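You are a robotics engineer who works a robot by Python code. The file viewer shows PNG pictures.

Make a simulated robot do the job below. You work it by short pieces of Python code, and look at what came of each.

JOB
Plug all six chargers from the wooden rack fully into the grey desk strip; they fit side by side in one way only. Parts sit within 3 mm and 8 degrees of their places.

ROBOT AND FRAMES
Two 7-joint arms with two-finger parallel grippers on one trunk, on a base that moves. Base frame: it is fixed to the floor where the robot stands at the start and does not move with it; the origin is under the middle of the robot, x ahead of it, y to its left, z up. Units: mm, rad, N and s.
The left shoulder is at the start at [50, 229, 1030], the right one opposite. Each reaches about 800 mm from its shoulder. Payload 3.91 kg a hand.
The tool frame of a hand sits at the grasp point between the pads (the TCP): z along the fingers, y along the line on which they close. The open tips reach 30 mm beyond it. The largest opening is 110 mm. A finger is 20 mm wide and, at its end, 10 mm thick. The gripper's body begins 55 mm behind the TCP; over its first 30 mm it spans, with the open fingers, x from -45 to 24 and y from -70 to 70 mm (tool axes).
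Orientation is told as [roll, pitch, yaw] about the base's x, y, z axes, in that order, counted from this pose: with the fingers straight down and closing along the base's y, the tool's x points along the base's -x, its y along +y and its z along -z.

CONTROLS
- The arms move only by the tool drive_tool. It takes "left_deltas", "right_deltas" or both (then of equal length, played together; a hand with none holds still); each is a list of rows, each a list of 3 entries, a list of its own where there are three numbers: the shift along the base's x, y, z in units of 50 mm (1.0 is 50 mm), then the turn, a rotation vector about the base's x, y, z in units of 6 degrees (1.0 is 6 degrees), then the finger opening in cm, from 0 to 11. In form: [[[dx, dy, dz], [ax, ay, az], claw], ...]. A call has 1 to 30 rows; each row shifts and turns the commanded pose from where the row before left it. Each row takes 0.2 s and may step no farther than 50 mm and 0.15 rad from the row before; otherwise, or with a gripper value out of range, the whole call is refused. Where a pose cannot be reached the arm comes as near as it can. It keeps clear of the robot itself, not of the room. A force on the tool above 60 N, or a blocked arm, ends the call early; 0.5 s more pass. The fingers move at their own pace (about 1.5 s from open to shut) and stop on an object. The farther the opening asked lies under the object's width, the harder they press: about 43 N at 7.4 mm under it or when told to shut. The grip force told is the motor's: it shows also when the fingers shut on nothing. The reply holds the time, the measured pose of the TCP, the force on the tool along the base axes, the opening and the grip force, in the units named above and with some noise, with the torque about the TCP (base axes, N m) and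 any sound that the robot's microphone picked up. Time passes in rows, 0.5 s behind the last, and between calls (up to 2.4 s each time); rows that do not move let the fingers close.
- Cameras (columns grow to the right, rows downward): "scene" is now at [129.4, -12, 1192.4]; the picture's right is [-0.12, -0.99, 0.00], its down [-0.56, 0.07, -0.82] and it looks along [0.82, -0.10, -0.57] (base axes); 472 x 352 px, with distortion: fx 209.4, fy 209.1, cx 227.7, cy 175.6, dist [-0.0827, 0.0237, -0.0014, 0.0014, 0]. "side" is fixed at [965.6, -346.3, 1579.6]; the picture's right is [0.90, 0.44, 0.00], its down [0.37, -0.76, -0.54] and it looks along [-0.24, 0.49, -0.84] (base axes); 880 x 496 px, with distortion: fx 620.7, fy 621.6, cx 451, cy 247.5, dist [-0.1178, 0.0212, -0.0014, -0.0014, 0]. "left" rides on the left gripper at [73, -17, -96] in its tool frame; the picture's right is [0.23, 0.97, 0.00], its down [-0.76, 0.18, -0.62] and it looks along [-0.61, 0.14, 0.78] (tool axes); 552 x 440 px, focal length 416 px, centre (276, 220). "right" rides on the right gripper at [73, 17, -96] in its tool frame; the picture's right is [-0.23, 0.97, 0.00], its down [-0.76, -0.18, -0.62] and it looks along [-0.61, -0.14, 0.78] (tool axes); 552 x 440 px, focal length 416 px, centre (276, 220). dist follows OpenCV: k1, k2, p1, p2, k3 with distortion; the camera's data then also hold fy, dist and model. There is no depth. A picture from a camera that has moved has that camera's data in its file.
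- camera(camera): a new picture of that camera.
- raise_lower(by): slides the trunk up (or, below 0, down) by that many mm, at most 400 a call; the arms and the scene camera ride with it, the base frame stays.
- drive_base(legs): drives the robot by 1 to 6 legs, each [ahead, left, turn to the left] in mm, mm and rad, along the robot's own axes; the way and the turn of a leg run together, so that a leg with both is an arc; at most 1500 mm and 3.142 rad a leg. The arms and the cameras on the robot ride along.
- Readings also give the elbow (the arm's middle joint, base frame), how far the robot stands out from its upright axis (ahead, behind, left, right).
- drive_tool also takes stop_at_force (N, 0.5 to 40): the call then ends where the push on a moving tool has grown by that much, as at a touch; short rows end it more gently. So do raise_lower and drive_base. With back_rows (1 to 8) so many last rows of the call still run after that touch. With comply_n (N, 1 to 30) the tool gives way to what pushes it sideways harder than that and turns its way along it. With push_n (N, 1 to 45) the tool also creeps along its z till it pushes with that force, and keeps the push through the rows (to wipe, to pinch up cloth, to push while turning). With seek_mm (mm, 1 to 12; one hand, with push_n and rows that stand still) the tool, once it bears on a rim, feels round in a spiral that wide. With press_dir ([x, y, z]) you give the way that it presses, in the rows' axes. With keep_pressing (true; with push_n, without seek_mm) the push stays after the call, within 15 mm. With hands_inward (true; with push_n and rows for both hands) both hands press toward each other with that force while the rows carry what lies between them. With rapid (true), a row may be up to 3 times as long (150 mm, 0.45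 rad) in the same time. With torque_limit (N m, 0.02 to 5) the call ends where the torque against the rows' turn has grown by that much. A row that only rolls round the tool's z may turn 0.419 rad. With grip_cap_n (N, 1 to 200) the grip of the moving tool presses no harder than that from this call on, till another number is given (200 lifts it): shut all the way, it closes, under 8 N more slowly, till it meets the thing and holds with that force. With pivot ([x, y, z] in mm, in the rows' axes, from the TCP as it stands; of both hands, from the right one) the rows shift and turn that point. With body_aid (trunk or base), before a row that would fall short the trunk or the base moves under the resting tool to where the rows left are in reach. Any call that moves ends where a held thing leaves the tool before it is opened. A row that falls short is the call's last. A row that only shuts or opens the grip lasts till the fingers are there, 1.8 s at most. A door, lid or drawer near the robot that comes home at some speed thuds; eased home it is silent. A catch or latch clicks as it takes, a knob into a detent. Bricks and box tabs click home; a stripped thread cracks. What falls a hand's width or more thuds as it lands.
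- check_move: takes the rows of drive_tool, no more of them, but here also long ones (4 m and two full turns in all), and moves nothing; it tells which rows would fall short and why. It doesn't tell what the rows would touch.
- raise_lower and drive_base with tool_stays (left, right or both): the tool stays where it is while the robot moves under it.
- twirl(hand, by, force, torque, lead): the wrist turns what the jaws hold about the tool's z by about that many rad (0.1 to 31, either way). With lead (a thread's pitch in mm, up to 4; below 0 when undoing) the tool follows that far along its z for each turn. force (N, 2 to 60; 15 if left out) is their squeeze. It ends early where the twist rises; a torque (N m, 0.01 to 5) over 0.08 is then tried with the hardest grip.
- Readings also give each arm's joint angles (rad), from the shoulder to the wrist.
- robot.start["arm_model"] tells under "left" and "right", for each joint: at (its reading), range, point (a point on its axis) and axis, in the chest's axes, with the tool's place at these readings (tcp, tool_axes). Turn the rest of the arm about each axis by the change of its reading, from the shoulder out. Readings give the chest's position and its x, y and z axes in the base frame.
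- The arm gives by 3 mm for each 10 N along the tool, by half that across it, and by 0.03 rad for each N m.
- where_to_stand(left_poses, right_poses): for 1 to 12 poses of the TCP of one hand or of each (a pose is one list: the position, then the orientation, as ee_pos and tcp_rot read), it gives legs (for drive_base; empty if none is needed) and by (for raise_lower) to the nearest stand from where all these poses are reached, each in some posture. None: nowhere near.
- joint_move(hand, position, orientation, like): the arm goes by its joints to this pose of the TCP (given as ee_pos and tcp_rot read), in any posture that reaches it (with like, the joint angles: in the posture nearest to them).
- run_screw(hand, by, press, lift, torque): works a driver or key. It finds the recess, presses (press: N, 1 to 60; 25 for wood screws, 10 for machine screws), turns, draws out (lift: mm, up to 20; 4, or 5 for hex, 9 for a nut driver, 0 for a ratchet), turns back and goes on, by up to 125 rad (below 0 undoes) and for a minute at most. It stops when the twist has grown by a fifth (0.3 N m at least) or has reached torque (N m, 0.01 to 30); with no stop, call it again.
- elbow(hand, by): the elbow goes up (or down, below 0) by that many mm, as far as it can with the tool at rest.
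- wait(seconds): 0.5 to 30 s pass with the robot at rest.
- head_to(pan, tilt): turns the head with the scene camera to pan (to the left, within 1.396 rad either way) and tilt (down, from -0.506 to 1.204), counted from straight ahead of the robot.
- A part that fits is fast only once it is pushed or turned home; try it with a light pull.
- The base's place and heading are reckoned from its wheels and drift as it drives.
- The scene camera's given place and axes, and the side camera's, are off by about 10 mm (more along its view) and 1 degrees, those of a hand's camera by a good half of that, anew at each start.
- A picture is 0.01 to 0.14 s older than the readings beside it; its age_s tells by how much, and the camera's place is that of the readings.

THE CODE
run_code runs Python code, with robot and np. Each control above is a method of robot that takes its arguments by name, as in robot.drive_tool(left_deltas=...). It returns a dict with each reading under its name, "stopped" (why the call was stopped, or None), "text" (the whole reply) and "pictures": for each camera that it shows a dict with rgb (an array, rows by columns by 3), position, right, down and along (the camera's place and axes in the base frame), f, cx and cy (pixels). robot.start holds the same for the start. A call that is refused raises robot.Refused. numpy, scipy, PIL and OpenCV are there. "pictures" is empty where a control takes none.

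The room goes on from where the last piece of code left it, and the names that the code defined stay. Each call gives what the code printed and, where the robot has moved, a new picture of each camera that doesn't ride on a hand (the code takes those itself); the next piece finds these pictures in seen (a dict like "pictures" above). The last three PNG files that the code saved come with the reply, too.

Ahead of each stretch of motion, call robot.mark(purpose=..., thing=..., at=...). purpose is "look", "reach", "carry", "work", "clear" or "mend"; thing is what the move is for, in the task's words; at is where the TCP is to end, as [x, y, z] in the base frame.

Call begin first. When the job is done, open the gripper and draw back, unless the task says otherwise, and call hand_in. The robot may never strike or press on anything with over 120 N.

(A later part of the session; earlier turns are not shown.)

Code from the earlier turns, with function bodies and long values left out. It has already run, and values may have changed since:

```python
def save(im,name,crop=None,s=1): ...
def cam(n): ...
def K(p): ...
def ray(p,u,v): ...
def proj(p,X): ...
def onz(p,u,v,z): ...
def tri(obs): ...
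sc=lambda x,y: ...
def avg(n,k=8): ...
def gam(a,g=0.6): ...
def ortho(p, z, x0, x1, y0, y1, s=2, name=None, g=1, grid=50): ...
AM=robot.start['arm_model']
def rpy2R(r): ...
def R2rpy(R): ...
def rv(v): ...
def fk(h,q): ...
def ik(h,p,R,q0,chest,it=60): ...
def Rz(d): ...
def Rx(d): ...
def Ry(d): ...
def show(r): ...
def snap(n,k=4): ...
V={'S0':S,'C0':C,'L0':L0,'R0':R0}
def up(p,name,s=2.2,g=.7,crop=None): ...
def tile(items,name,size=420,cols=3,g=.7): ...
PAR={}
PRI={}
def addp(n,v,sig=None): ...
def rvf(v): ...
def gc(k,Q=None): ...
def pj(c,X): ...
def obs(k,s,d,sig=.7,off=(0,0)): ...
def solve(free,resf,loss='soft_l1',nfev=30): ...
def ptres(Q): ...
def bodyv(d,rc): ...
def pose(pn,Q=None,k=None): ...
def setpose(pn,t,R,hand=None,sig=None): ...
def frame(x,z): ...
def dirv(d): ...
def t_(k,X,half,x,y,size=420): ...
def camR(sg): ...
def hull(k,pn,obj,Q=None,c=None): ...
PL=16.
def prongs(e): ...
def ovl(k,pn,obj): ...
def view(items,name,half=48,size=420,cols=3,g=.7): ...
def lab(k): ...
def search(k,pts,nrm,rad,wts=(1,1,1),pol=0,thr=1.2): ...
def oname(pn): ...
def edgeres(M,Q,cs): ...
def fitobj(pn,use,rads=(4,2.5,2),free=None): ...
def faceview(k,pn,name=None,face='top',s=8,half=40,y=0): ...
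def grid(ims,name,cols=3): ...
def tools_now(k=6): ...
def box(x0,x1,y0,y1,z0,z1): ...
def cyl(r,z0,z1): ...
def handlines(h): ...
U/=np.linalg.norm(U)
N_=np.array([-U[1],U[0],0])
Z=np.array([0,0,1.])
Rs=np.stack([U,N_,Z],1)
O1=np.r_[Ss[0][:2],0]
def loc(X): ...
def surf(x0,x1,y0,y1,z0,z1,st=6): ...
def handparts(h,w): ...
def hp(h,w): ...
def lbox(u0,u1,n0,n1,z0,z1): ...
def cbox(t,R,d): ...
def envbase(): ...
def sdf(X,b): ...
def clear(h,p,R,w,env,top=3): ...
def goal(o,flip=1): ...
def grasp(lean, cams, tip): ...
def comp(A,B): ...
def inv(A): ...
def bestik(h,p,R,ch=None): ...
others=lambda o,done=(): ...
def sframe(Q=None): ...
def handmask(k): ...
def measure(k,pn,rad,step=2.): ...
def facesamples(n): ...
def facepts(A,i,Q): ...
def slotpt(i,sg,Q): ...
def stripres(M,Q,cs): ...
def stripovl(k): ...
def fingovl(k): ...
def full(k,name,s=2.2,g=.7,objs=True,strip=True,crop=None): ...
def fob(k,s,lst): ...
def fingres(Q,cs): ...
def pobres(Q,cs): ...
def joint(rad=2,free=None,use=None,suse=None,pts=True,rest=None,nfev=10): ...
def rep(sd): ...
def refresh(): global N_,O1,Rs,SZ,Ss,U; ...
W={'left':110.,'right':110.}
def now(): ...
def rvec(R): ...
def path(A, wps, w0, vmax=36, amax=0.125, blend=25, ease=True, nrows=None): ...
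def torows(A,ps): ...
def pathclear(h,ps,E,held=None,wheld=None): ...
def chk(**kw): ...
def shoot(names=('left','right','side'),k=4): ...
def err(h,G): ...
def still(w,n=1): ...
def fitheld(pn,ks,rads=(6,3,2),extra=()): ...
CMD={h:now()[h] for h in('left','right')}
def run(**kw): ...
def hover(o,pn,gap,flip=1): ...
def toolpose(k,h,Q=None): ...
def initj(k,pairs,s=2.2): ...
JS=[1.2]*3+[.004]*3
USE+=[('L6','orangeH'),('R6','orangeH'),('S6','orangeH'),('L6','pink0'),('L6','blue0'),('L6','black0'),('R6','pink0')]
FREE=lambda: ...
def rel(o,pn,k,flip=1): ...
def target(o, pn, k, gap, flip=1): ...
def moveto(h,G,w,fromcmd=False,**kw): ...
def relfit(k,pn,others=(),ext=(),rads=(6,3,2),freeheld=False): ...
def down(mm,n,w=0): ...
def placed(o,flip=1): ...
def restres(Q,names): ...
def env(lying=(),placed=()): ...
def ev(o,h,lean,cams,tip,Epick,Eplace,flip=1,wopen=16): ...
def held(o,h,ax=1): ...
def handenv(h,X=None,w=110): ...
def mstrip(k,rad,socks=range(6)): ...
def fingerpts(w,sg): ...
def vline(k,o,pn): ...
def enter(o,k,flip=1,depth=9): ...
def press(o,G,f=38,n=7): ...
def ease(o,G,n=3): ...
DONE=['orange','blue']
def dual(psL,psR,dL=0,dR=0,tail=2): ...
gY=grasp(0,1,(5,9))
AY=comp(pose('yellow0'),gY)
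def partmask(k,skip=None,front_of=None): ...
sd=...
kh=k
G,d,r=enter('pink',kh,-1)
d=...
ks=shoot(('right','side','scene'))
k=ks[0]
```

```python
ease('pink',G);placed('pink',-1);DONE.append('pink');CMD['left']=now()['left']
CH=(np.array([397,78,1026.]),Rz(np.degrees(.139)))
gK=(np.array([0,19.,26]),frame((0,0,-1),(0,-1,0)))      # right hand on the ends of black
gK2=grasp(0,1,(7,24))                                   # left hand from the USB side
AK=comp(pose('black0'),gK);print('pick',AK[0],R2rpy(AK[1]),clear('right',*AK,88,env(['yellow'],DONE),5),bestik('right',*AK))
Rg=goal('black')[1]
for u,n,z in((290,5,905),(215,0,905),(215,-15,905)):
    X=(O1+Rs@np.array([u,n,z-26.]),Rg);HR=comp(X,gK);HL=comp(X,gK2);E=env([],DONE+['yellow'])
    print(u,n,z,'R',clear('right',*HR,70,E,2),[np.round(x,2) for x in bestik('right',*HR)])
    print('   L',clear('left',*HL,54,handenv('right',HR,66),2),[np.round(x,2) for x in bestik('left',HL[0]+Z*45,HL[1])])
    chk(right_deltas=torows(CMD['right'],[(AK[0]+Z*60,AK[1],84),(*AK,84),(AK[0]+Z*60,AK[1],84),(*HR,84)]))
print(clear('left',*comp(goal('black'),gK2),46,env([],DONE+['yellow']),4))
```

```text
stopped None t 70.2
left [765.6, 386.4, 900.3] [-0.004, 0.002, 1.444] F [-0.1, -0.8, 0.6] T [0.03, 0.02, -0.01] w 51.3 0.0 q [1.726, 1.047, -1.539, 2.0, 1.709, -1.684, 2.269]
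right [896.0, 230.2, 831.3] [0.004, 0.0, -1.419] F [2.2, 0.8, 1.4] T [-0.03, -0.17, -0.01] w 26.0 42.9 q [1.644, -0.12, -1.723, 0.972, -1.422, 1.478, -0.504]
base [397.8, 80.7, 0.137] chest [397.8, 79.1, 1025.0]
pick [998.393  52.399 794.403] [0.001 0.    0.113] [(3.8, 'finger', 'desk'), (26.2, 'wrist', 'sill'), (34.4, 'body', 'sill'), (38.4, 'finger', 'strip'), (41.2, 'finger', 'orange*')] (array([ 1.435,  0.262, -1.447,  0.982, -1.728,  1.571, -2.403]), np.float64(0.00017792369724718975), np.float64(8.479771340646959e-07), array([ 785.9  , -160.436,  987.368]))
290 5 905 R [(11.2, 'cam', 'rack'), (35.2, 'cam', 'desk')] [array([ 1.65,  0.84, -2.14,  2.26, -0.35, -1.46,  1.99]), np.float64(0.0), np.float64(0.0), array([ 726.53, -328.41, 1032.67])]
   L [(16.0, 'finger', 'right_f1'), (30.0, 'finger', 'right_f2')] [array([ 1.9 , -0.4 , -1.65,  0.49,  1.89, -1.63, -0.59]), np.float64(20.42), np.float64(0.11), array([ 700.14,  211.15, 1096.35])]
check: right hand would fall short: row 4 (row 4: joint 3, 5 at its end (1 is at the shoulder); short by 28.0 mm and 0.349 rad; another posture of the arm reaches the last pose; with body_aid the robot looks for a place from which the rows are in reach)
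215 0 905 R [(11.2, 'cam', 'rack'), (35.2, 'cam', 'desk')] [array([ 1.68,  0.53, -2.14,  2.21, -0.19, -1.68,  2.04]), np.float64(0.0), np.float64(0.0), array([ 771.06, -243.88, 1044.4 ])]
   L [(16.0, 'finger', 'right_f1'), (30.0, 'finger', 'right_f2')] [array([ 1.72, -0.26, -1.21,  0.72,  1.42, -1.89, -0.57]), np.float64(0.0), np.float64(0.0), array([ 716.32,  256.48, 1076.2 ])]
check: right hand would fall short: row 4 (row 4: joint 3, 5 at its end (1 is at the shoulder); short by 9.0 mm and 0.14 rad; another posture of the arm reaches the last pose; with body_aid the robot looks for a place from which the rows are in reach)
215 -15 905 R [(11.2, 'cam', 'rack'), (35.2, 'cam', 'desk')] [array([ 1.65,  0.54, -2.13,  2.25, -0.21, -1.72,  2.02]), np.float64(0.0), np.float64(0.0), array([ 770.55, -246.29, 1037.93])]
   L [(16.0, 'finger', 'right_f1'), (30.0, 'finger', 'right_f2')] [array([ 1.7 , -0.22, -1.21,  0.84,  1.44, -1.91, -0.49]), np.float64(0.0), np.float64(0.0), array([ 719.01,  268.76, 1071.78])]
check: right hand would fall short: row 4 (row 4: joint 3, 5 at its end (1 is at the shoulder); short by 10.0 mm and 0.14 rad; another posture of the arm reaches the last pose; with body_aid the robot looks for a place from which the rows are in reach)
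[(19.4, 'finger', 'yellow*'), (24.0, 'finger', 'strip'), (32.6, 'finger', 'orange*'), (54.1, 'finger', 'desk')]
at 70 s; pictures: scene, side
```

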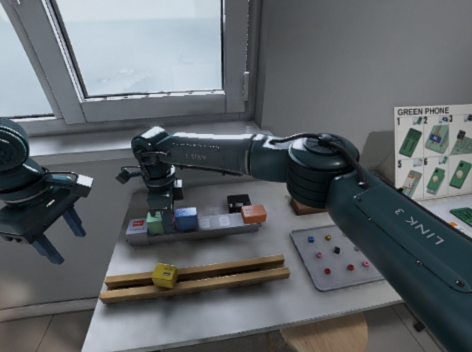

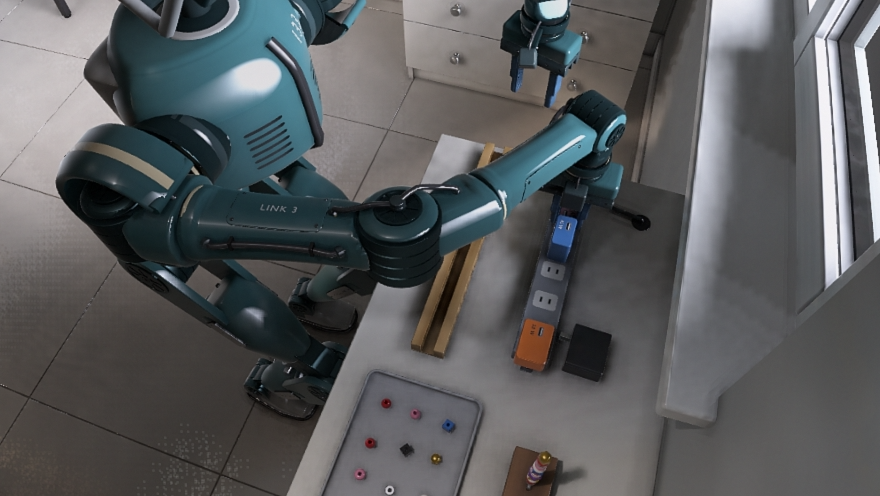

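```python
def track(h,q,poses):
    for p,R,*_ in poses: q,e,er,el=ik(h,p,R,q,CH,15)
    lo,hi=np.array(AM[h]['range']).T;return q,e+er*200,np.minimum(q-lo,hi-q).min()
qK=bestik('right',*AK)[0];YB=comp(goal('yellow'),gY);qY=bestik('left',*YB)[0]
res=[]
for ph in(90,80,70,60):
  for ps_ in(-20,0,20,40):
    for ro in(0,-15):
      for u,n,z in((215,0,905),(215,-30,905),(230,30,915)):
        Rx_=Rz(ps_)@rvf(N_*np.radians(ro))@rvf(-U*np.radians(90-ph))@Rg
        c_=O1+Rs@np.array([u,n,z]);X=(c_-Rx_[:,2]*26,Rx_);HR=comp(X,gK);HL=comp(X,gK2)
        qr,er_,mr=track('right',qK,path(AK,[(AK[0]+Z*60,AK[1],0),(*HR,0)],0,ease=False,amax=.25,vmax=80))
        ql,el_,ml=track('left',qY,path(YB,[(HL[0]-HL[1][:,2]*45,HL[1],0)],0,ease=False,amax=.25,vmax=80))
        res.append((round(min(mr,ml),2),round(er_+el_,1),ph,ps_,ro,(u,n,z),round(mr,2),round(ml,2),qr.round(2),ql.round(2)))
for x in sorted([x for x in res if x[1]<1],key=lambda x:-x[0])[:14]: print(x)
```

```text
(np.float64(0.3), np.float64(0.0), 70, 40, -15, (230, 30, 915), np.float64(0.3), np.float64(0.3), array([ 1.27,  1.01, -1.37,  2.09, -2.57,  0.56, -2.52]), array([ 1.6 , -0.09, -1.03,  0.76,  1.56, -1.71, -0.02]))
(np.float64(0.28), np.float64(0.0), 60, 40, -15, (215, 0, 905), np.float64(0.32), np.float64(0.28), array([ 1.37,  0.97, -1.41,  2.19, -2.45,  0.83, -2.5 ]), array([ 1.5 ,  0.02, -0.98,  0.91,  1.67, -1.73,  0.01]))
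(np.float64(0.26), np.float64(0.0), 60, 40, -15, (230, 30, 915), np.float64(0.37), np.float64(0.26), array([ 1.38,  0.96, -1.38,  2.08, -2.34,  0.78, -2.64]), array([ 1.62, -0.15, -0.99,  0.51,  1.66, -1.74, -0.19]))
(np.float64(0.21), np.float64(0.0), 60, 40, -15, (215, -30, 905), np.float64(0.21), np.float64(0.29), array([ 1.36,  1.01, -1.42,  2.3 , -2.5 ,  0.88, -2.44]), array([ 1.45,  0.08, -0.98,  1.12,  1.68, -1.71,  0.14]))
(np.float64(0.15), np.float64(0.0), 70, 40, -15, (215, 0, 905), np.float64(0.15), np.float64(0.3), array([ 1.25,  1.02, -1.39,  2.2 , -2.72,  0.63, -2.38]), array([ 1.52,  0.03, -1.03,  1.06,  1.57, -1.71,  0.13]))
(np.float64(0.12), np.float64(0.0), 60, 20, -15, (215, -30, 905), np.float64(0.16), np.float64(0.12), array([ 1.51,  0.81, -1.59,  2.34, -2.7 ,  1.34, -1.99]), array([ 1.56, -0.1 , -1.02,  0.69,  1.73, -1.88, -0.36]))
(np.float64(0.1), np.float64(0.0), 70, 40, 0, (215, 0, 905), np.float64(0.36), np.float64(0.1), array([ 1.18,  1.04, -1.29,  2.16, -2.49,  0.54, -2.37]), array([ 1.71, -0.28, -1.1 ,  0.4 ,  1.58, -1.9 , -0.08]))
(np.float64(0.1), np.float64(0.0), 70, 40, 0, (215, -30, 905), np.float64(0.24), np.float64(0.1), array([ 1.16,  1.09, -1.3 ,  2.27, -2.57,  0.58, -2.28]), array([ 1.62, -0.15, -1.08,  0.77,  1.62, -1.91,  0.15]))
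(np.float64(0.09), np.float64(0.0), 60, 40, 0, (215, -30, 905), np.float64(0.27), np.float64(0.09), array([ 1.28,  1.05, -1.3 ,  2.24, -2.26,  0.76, -2.46]), array([ 1.6 , -0.15, -1.04,  0.63,  1.7 , -1.92,  0.06]))
(np.float64(0.08), np.float64(0.0), 70, 40, -15, (215, -30, 905), np.float64(0.08), np.float64(0.3), array([ 1.24,  1.07, -1.41,  2.31, -2.78,  0.68, -2.31]), array([ 1.48,  0.08, -1.02,  1.24,  1.58, -1.71,  0.25]))
(np.float64(0.04), np.float64(0.0), 80, -20, -15, (215, -30, 905), np.float64(0.04), np.float64(0.1), array([ 1.91,  0.16, -2.18,  2.13, -2.56,  1.97, -1.03]), array([ 1.66, -0.19, -1.13,  0.68,  1.62, -1.91, -0.97]))
(np.float64(0.03), np.float64(0.0), 90, -20, 0, (215, -30, 905), np.float64(0.03), np.float64(0.1), array([ 2.  , -0.01, -2.4 ,  2.13, -2.55,  1.98, -0.53]), array([ 1.7 , -0.19, -1.23,  0.93,  1.48, -1.9 , -0.78]))
(np.float64(0.03), np.float64(0.0), 90, -20, -15, (215, -30, 905), np.float64(0.03), np.float64(0.21), array([ 2.  , -0.01, -2.4 ,  2.13, -2.55,  1.98, -0.8 ]), array([ 1.6 , -0.03, -1.12,  1.07,  1.57, -1.79, -0.78]))
(np.float64(0.02), np.float64(0.0), 90, 40, 0, (215, 0, 905), np.float64(0.02), np.float64(0.11), array([ 0.5 ,  0.88, -0.73,  2.12, -2.84,  0.28, -2.46]), array([ 1.71, -0.25, -1.2 ,  0.75,  1.41, -1.9 ,  0.15]))
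at 70 s; pictures: none, as the robot has not moved
```

```python
C0=CMD['right'];preK=(AK[0]+Z*55,AK[1]);preY=(AY[0]+Z*50,AY[1]);W['left']=52
psR=[(C0[0]+Z,C0[1],36)]+path((C0[0]+Z,C0[1]),[(C0[0]+Z*62,C0[1],40),(preK[0]+Z*35,preK[1],84),(*preK,84)],36,blend=18)
psL=path(CMD['left'],[(*preY,52)],52,vmax=28)
E=env(['black','yellow'],DONE);print(len(psR),pathclear('right',psR,E));print(len(psL),pathclear('left',psL,E))
kw=dual(psL,psR,len(psR)-len(psL),0,1);c_=chk(**kw);assert 'every row' in c_['text']
robot.mark(purpose='reach',thing='black charger and yellow charger',at=AK[0].round().tolist())
r=run(**kw);err('left',preY);err('right',preK)
ks=shoot(('left','right','side'));full(ks[0],'a.png');full(ks[1],'b.png');full(ks[2],'c.png',s=4,crop=(460,150,660,400))
```

```text
18 [(3.4, ('finger', 'green*'), 0), (5.1, ('finger', 'pink*'), 0), (7.3, ('finger', 'blue*'), 0), (9.0, ('finger', 'strip'), 0), (24.3, ('body', 'sill'), 16), (31.0, ('finger', 'black'), 17)]
9 [(31.5, ('finger', 'yellow'), 8), (57.9, ('finger', 'rack'), 8), (73.5, ('finger', 'green*'), 4), (74.2, ('finger', 'block'), 3), (81.9, ('finger', 'desk'), 8)]
rows 19 hand gap 46.3 0
check: every row is in reach
stopped None t 74.3
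left [755.1, 204.1, 872.2] [-0.002, -0.001, 1.443] F [0.7, -0.6, 0.2] T [-0.04, -0.01, -0.04] w 51.3 0.1 q [1.646, 0.546, -1.553, 2.025, 1.651, -1.593, 2.786]
right [996.8, 53.7, 848.7] [-0.003, -0.002, 0.112] F [-0.4, -1.3, 0.5] T [0.0, 0.01, 0.01] w 83.3 0.2 q [1.623, 0.269, -1.655, 1.005, -1.492, 1.541, -2.382]
base [397.8, 80.7, 0.137] chest [397.7, 78.0, 1030.4]
left pose err [-1.62 -1.22 -0.55] [ 0.11 -0.15  0.09]
right pose err [-0.52  1.39 -0.57] [-0.28 -0.16 -0.17]
['L26', 'R26', 'S26']
at 74 s; pictures: scene, side, a.png, b.png, c.png
```

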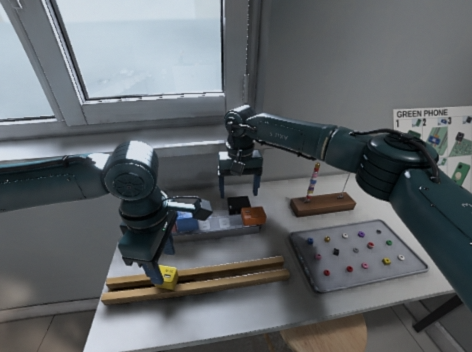

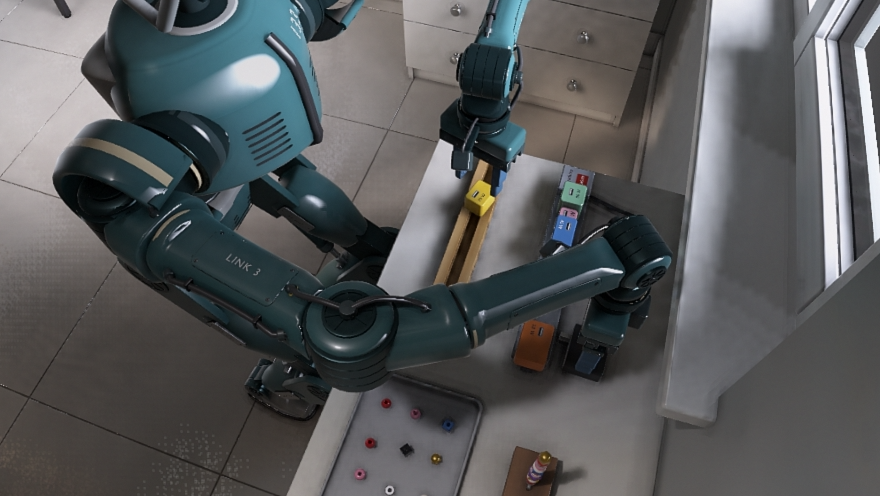

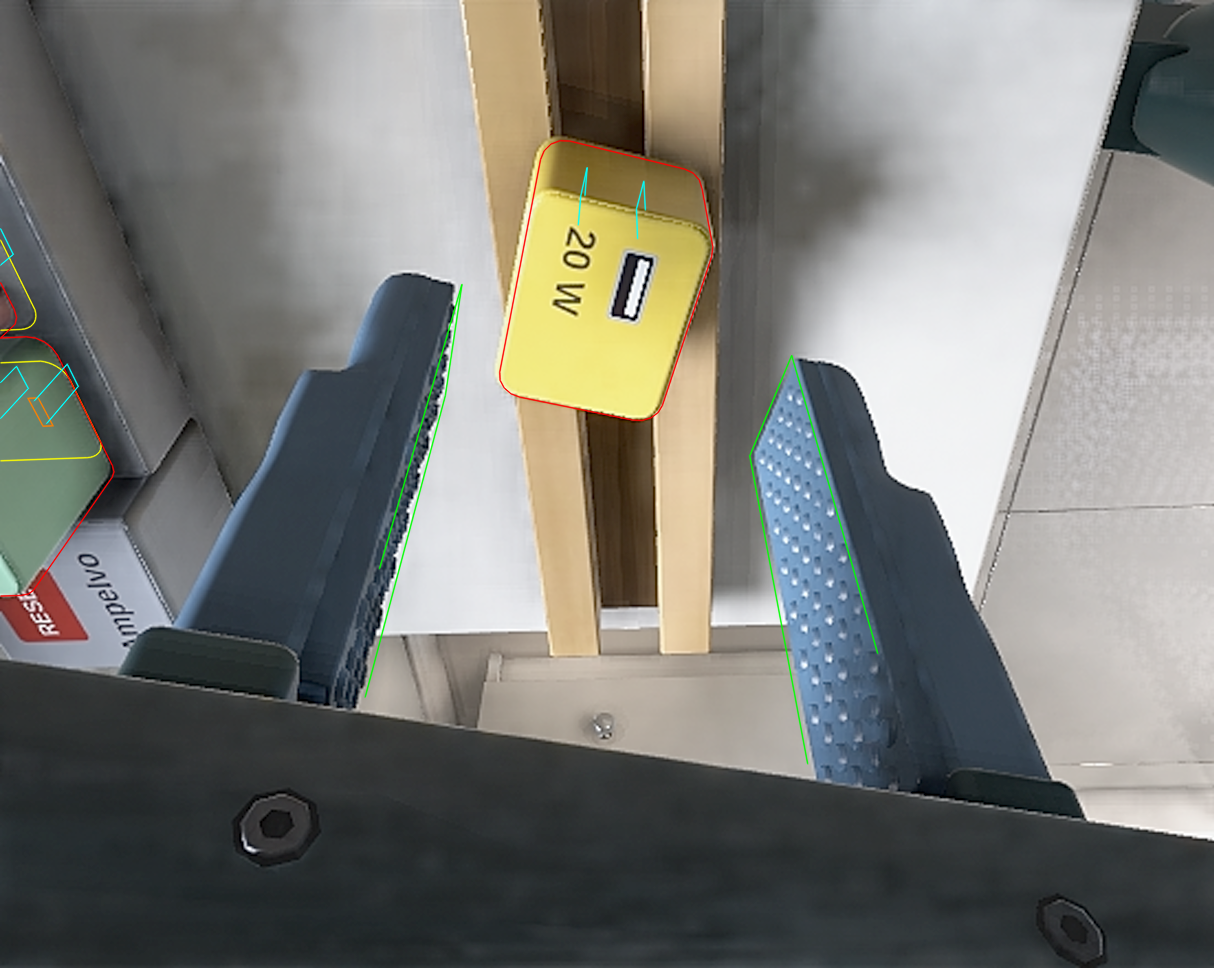

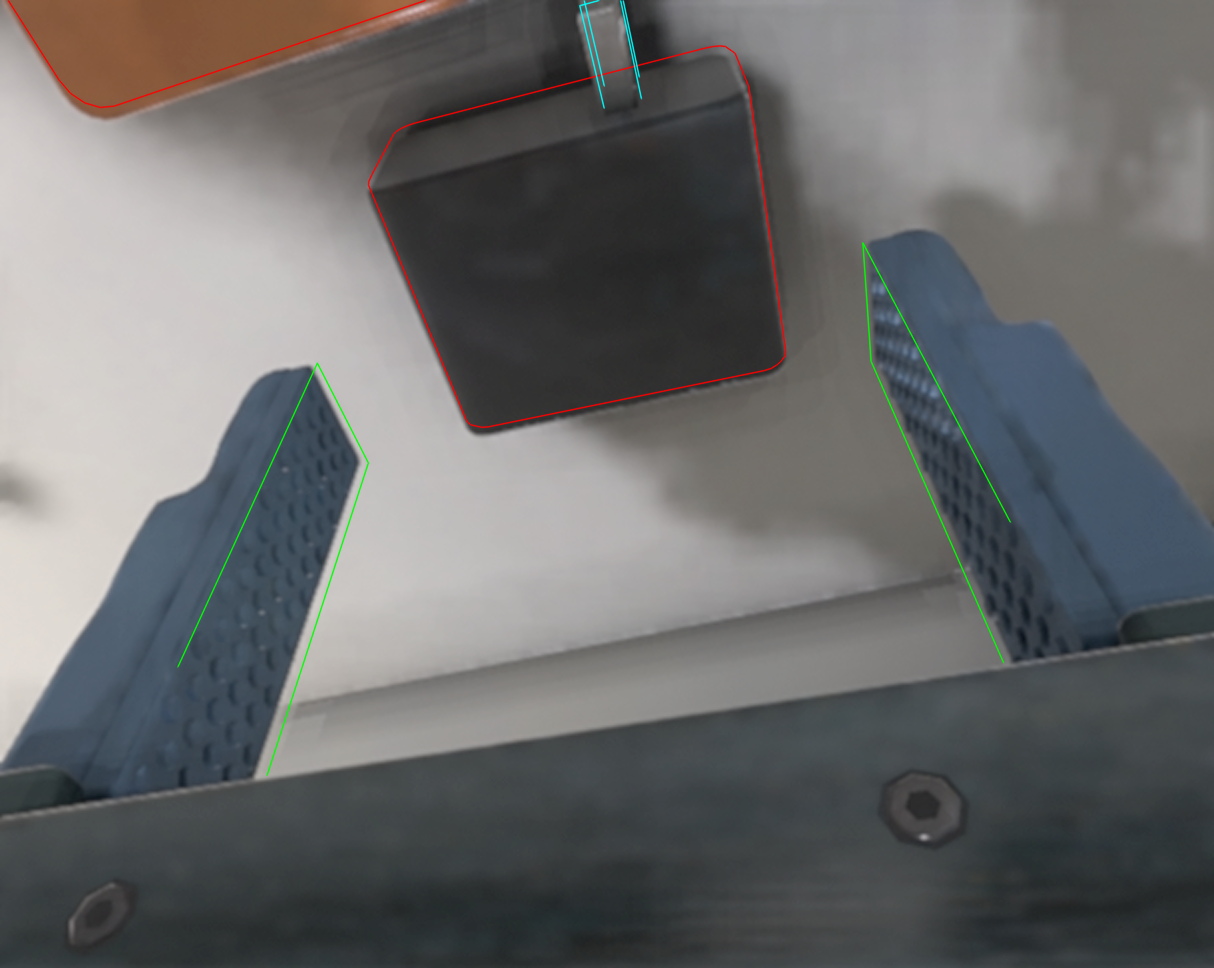

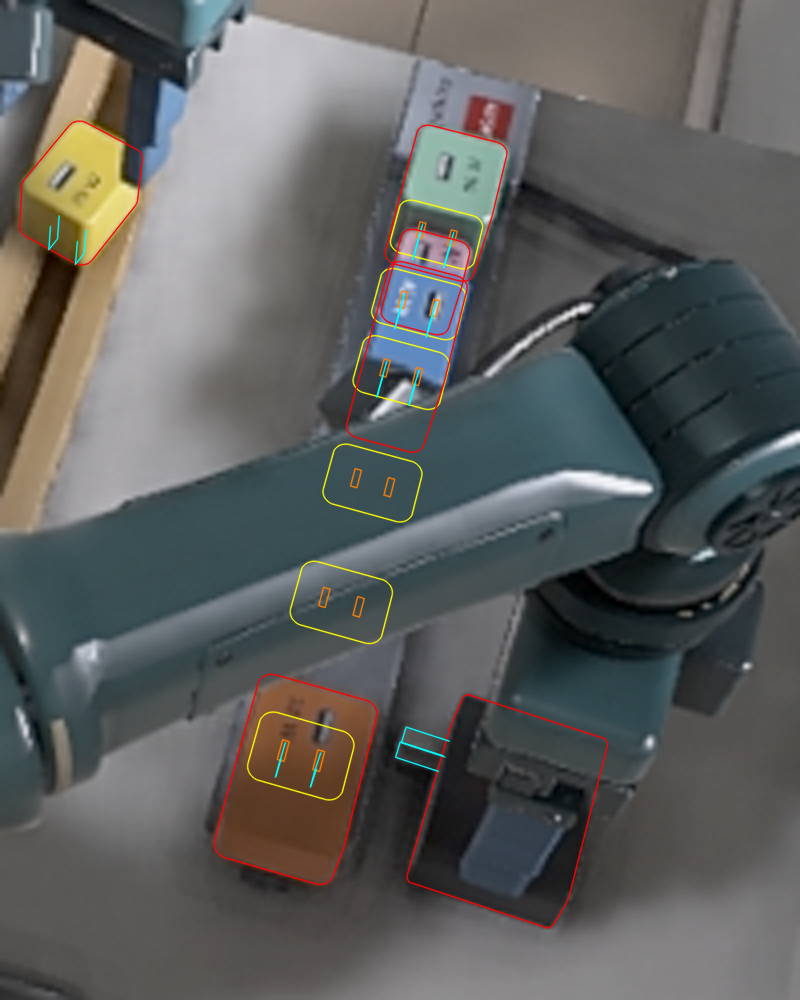

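```python
for k in('L26','R26'): PRI['j_'+k]=(np.zeros(6),np.array([1.2]*3+[.003]*3))
for rad in(5,3,2): sd=joint(rad,free=['j_L26','j_R26','d_yellow','d_black','yellow0','black0'],use=[u for u in USE if u[1] in('yellow0','black0')]+[('L26','yellow0'),('L26','green1'),('R26','black0'),('R26','orange1'),('L14','yellow0'),('L19','yellow0'),('L7','black0'),('L11','black0')],suse=[],pts=False,rest=['yellow0','black0'])
rep(sd);grid([faceview('L26','yellow0',s=8,half=36),faceview('R26','black0',face='side',y=7.1,s=8,half=36)],'c.png',2)
gK=(np.array([0,20.5,26]),frame((0,0,-1),(0,-1,0)))
toread=lambda X,k,h:comp(X,comp(inv(toolpose(k,h)),V[k]['tool'][h]))
AY=toread(comp(pose('yellow0'),gY),'L26','left');AK=toread(comp(pose('black0'),gK),'R26','right')
T=now();CMD['left']=T['left'];CMD['right']=T['right']
psL=path(CMD['left'],[(*AY,48)],52,vmax=18,nrows=5);psR=path(CMD['right'],[(*AK,80)],84,vmax=18,nrows=5)
kw=dual(psL,psR,0,0,1);kw['left_deltas']+=still(0);kw['right_deltas']+=still(0)
r=run(**kw);err('left',AY);err('right',AK)
held('yellow','left');held('black','right',0)
ks=shoot(('left','right','side'))
for k in ks[:2]: V[k]['fmask']=False
full(ks[0],'a.png');full(ks[1],'b.png')
```

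```text
[('S0', 'yellow0', 52, 0.2), ('L1', 'yellow0', 76, 0.21), ('C2', 'yellow0', 40, 0.18), ('S0', 'black0', 78, 0.26), ('R2', 'black0', 74, 0.2), ('L6', 'black0', 73, 0.19), ('L26', 'yellow0', 124, 0.24), ('L26', 'green1', 53, 0.38), ('R26', 'black0', 188, 0.14), ('R26', 'orange1', 78, 0.25), ('L14', 'yellow0', 45, 0.09), ('L19', 'yellow0', 58, 0.09), ('L7', 'black0', 90, 0.21), ('L11', 'black0', 74, 0.06)]
j_L26 [-1.032  0.586 -0.275  0.    -0.002  0.   ] [0.4 0.5 0.5]
j_R26 [-1.371  0.314  0.271  0.     0.003  0.002] [0.3 0.5 0.3]
d_yellow [42.972 33.228 28.908] [0.18 0.14 0.39]
d_black [65.79  30.236 52.798] [0.16 0.18 0.13]
yellow0 [756.886 211.063 783.785  -0.      0.001  -0.01 ] [0.1 0.1 0.2]
black0 [972.431  49.197 775.285   0.     -0.001   0.001] [0.1 0.1 0.1]
rows 6 hand gap 108.1 0
stopped None t 76.7
left [757.9, 204.9, 823.7] [0.007, -0.001, 1.435] F [0.6, -0.3, 0.3] T [-0.03, 0.01, 0.0] w 33.0 42.6 q [1.553, 0.543, -1.616, 2.011, 1.541, -1.529, 2.766]
right [999.4, 51.6, 795.3] [-0.003, -0.001, 0.119] F [1.0, 0.1, 0.2] T [-0.01, 0.01, -0.02] w 66.2 42.8 q [1.539, 0.262, -1.681, 0.981, -1.532, 1.456, -2.405]
base [397.8, 80.7, 0.137] chest [397.7, 78.0, 1030.4]
left pose err [ 1.29  0.35 -0.91] [ 0.11  0.25 -0.21]
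right pose err [-0.21 -0.67 -0.57] [-0.14  0.   -0.05]
['L27', 'R27', 'S27']
at 77 s; pictures: scene, side, c.png, a.png, b.png
```

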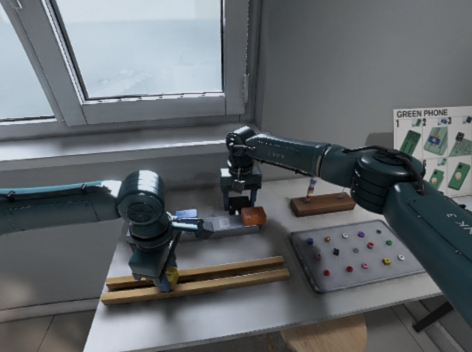

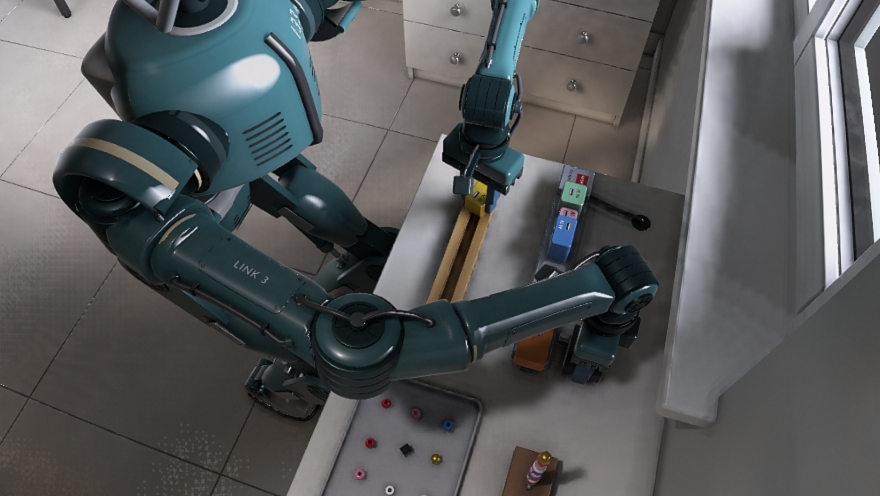

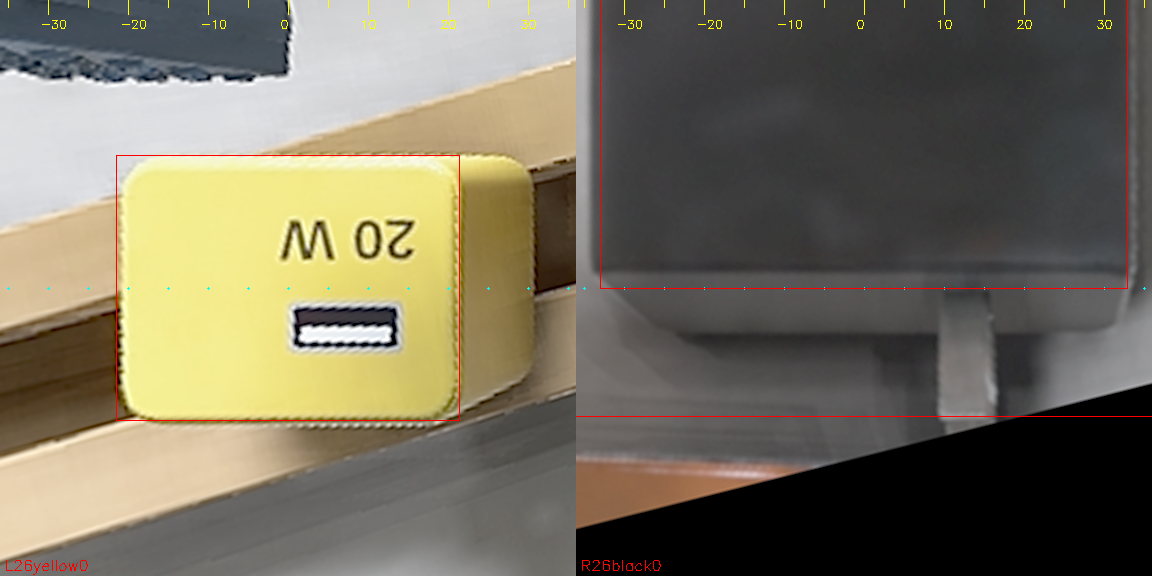

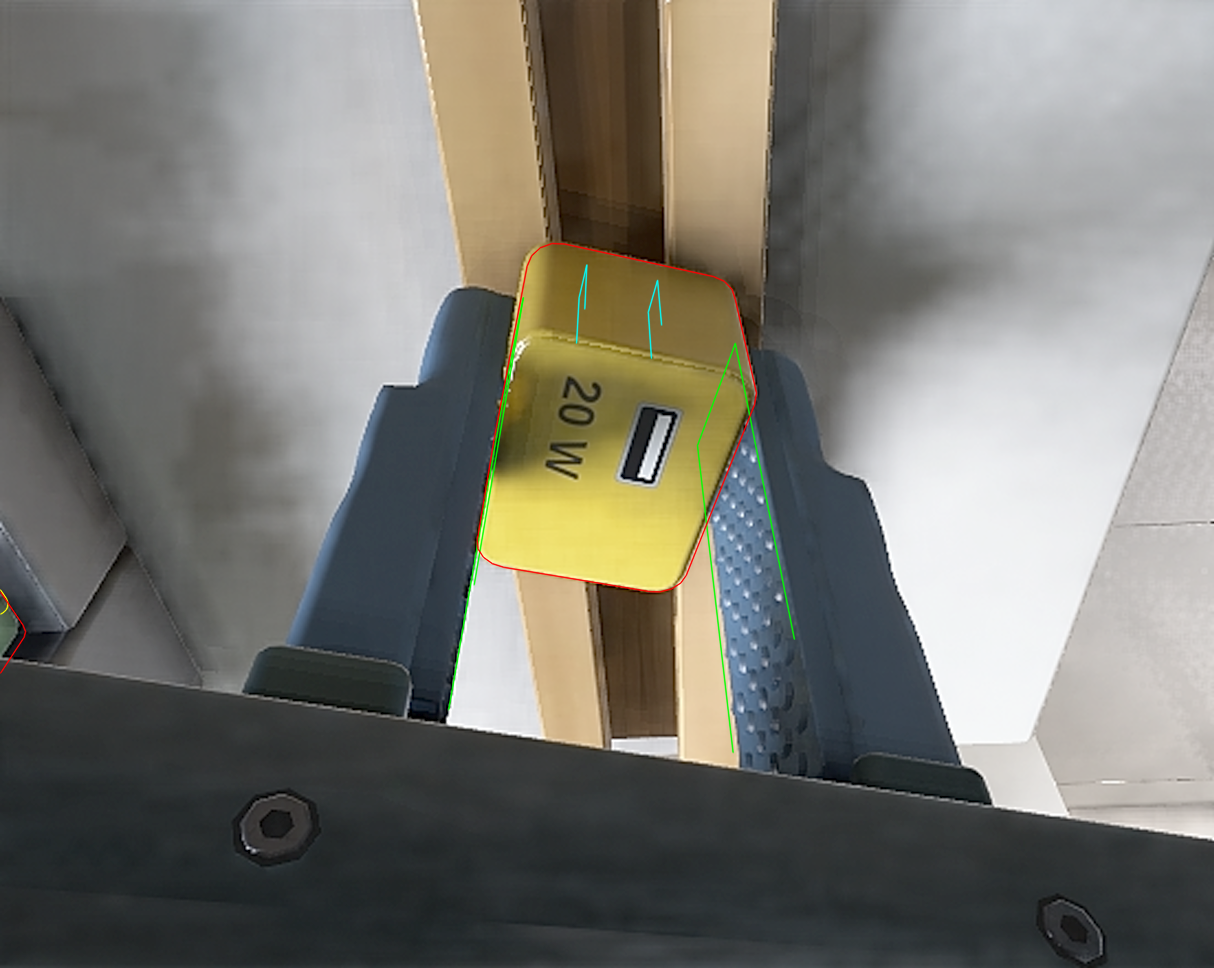

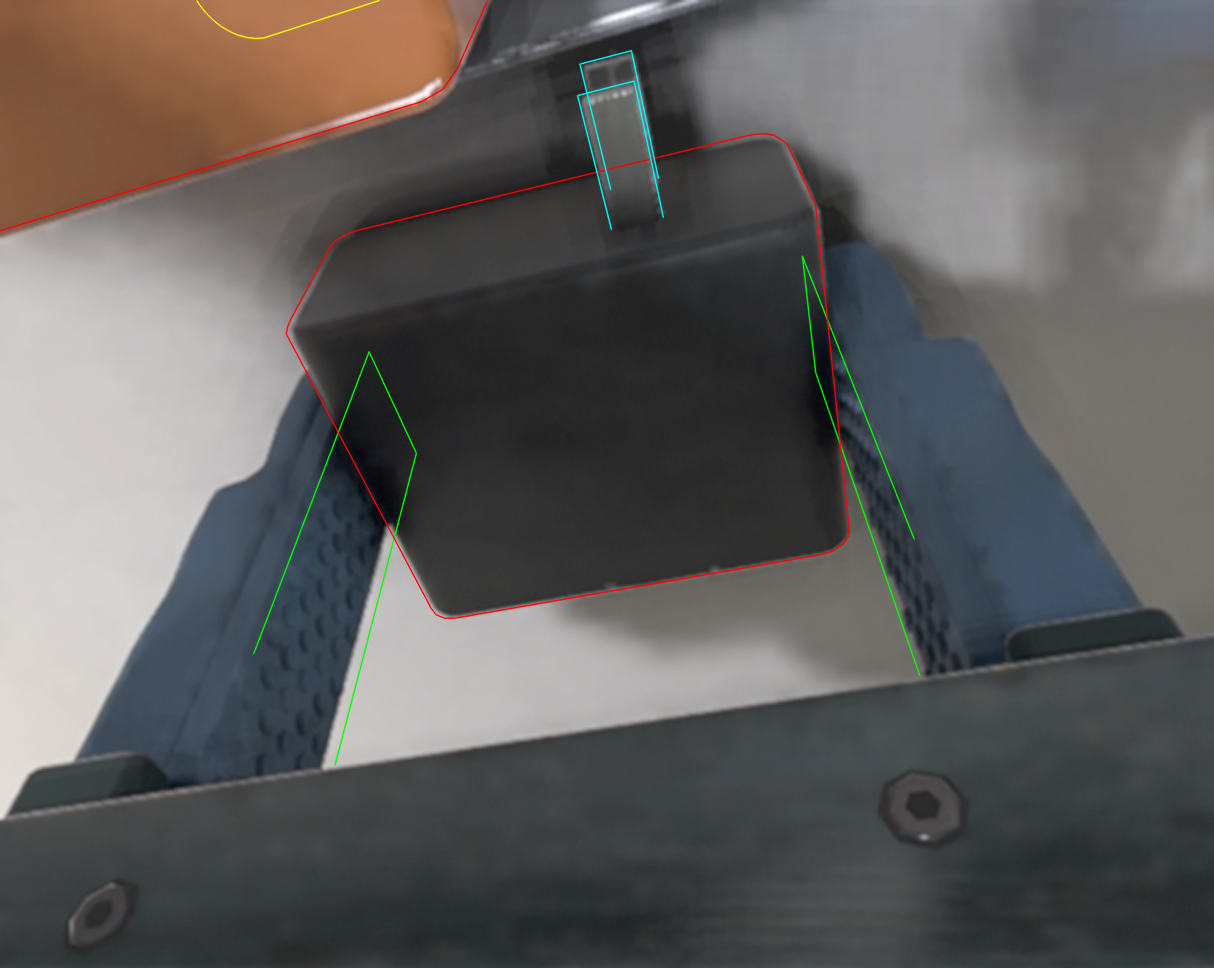

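```python
PAR['e_yellow'][0]=7.5;PAR['e_black'][0]=12.6
for pn,k in(('yellowH','L27'),('blackH','R27')):
    PRI[pn]=(PAR[pn].copy(),np.array([3,3,3,.01,.01,.01]))
    for rad in(4,2): sd=joint(rad,free=[pn],use=[(k,pn)],suse=[],pts=False,rest=[pn])
    rep(sd)
T=now();CMD['left']=T['left'];CMD['right']=T['right'];Rg=goal('black')[1]
B=hover('yellow','yellowH',33);A=CMD['left']
psL=path(A,[(A[0]+Z*62,A[1],0),(B[0]+Z*14-N_*10+U*4,B[1],0),(*B,0)],0,blend=20,amax=.14)
print(len(psL),pathclear('left',psL,env([],DONE),'yellowH',37))
qK=np.array(r['right_joint angles']);qY=bestik('left',*B)[0]
for ph,ps_,ro,(u,n,z) in((70,40,-15,(235,30,915)),(70,45,-18,(250,25,915)),(70,45,-20,(260,20,915)),(66,45,-20,(255,15,912))):
    Rx_=Rz(ps_)@rvf(N_*np.radians(ro))@rvf(-U*np.radians(90-ph))@Rg;X=(O1+Rs@np.array([u,n,z])-Rx_[:,2]*26,Rx_)
    HR=comp(X,inv(pose('blackH')));HL=comp(X,gK2);A2=CMD['right']
    psR=path(A2,[(A2[0]+Z*65,A2[1],0),(*HR,0)],0,blend=20)
    qr,er_,mr=track('right',qK,psR);ql,el_,ml=track('left',qY,path(B,[(HL[0]-HL[1][:,2]*48,HL[1],0)],0,ease=False))
    print((ph,ps_,ro,u,n,z),round(mr,2),round(ml,2),round(er_+el_,1),ql.round(2),len(psR),pathclear('right',psR,env([],DONE),'blackH',70)[:4])
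    Eh=handenv('right',HR,68);Eh['blk']=cbox(*X,PAR['d_black']);print('   gap',pathclear('left',psL[-8:]+[(B[0]-Z*49,B[1],45)],Eh)[:2])
    chk(right_deltas=torows(A2,psR))
```

```text
[('L27', 'yellowH', 158, 0.76)]
yellowH [-4.799 -0.294 38.487 -0.005 -0.003 -0.008] [0.2 0.1 0.2]
[('R27', 'blackH', 223, 0.39)]
blackH [26.27   0.336 20.69   0.01   0.01   0.01 ] [0.1 0.1 0.2]
25 [(-3.2, ('held', 'rack'), 0), (4.6, ('held', 'blue*'), 24), (15.6, ('finger', 'blue*'), 24), (20.8, ('held', 'desk'), 0), (21.2, ('finger', 'rack'), 0), (33.0, ('held', 'strip'), 24)]
(70, 40, -15, 235, 30, 915) 0.21 0.29 0.0 [ 1.62 -0.11 -1.04  0.73  1.57 -1.7  -0.02] 16 [(8.8, ('held', 'strip'), 0), (11.6, ('held', 'desk'), 0), (13.6, ('held', 'orange*'), 1), (18.2, ('finger', 'desk'), 0)]
   gap [(22.0, ('body', 'right_f1'), 8), (24.7, ('body', 'blk'), 8)]
check: every row is in reach
(70, 45, -18, 250, 25, 915) 0.38 0.34 0.0 [ 1.57 -0.06 -1.03  0.92  1.52 -1.63  0.15] 17 [(8.8, ('held', 'strip'), 0), (11.3, ('held', 'desk'), 0), (13.6, ('held', 'orange*'), 1), (17.8, ('finger', 'desk'), 0)]
   gap [(39.7, ('body', 'right_f1'), 8), (40.0, ('body', 'blk'), 8)]
check: every row is in reach
(70, 45, -20, 260, 20, 915) 0.36 0.36 0.0 [ 1.55 -0.05 -1.03  0.99  1.51 -1.59  0.19] 17 [(8.8, ('held', 'strip'), 0), (11.4, ('held', 'desk'), 0), (13.6, ('held', 'orange*'), 1), (18.0, ('finger', 'desk'), 0)]
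   gap [(50.0, ('body', 'blk'), 8), (50.0, ('body', 'right_f1'), 8)]
check: every row is in reach
(66, 45, -20, 255, 15, 912) 0.35 0.38 0.0 [ 1.51 -0.02 -1.01  1.    1.55 -1.59  0.16] 16 [(8.8, ('held', 'strip'), 0), (11.9, ('held', 'desk'), 0), (13.5, ('held', 'orange*'), 1), (18.5, ('finger', 'desk'), 0)]
   gap [(44.4, ('body', 'blk'), 8), (44.9, ('body', 'right_f1'), 8)]
check: every row is in reach
at 77 s; pictures: scene, side
```

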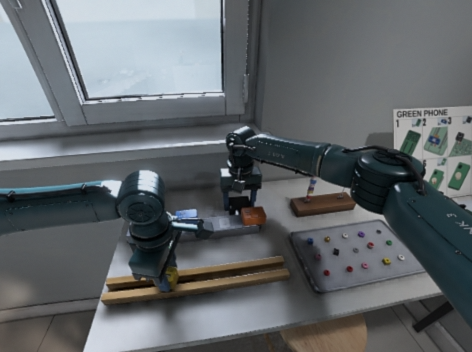

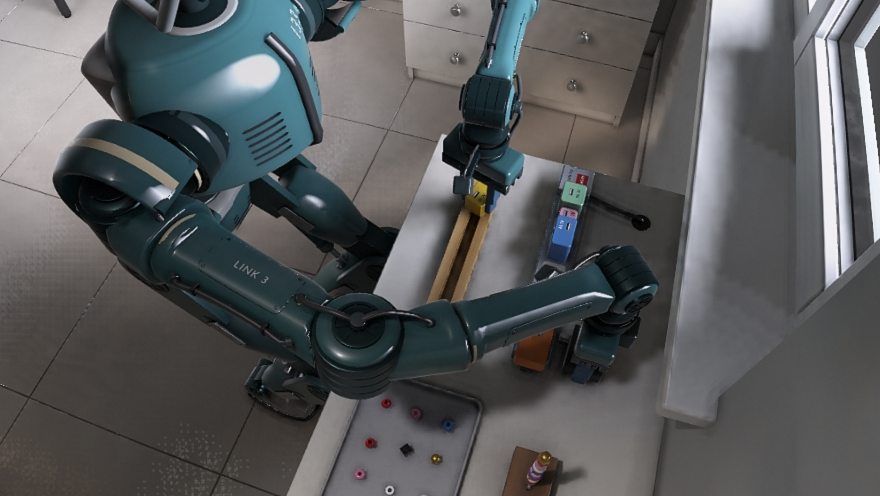

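```python
ph,ps_,ro,(u,n,z)=(70,45,-18,(250,25,915))
Rx_=Rz(ps_)@rvf(N_*np.radians(ro))@rvf(-U*np.radians(90-ph))@Rg;X=(O1+Rs@np.array([u,n,z])-Rx_[:,2]*26,Rx_)
HR=comp(X,inv(pose('blackH')));psR=path(A2,[(A2[0]+Z*65,A2[1],0),(*HR,0)],0,blend=20,amax=.11)
kw=dual(psL,psR,0,0,2);c_=chk(**kw);assert 'every row' in c_['text']
robot.mark(purpose='carry',thing='yellow charger and black charger',at=hover('yellow','yellowH',-PL)[0].round().tolist())
r=run(**kw);err('left',B);err('right',HR)
ks=shoot(('left','right','side'))
for k in ks[:2]: V[k]['fmask']=False
full(ks[0],'a.png');full(ks[1],'b.png')
```

```text
rows 27 hand gap 54.1 24
check: every row is in reach
stopped None t 82.3
left [908.8, 143.6, 877.9] [0.004, 0.005, -1.415] F [0.5, -0.3, -0.2] T [0.04, 0.01, 0.01] w 33.0 43.2 q [1.592, 0.134, -1.497, 1.23, 1.559, -1.651, -0.457]
right [939.9, 5.3, 923.1] [-0.773, -1.108, 1.677] F [-0.3, -1.7, -1.0] T [-0.07, 0.03, 0.03] w 66.2 42.8 q [1.429, 1.11, -1.587, 2.068, -2.496, 0.339, -2.621]
base [397.8, 80.7, 0.137] chest [398.1, 78.9, 1036.8]
left pose err [-0.51  1.05  1.33] [ 0.03 -0.11  0.37]
right pose err [0.13 1.97 1.11] [-0.06  0.11  0.11]
['L28', 'R28', 'S28']
at 82 s; pictures: scene, side, a.png, b.png
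```

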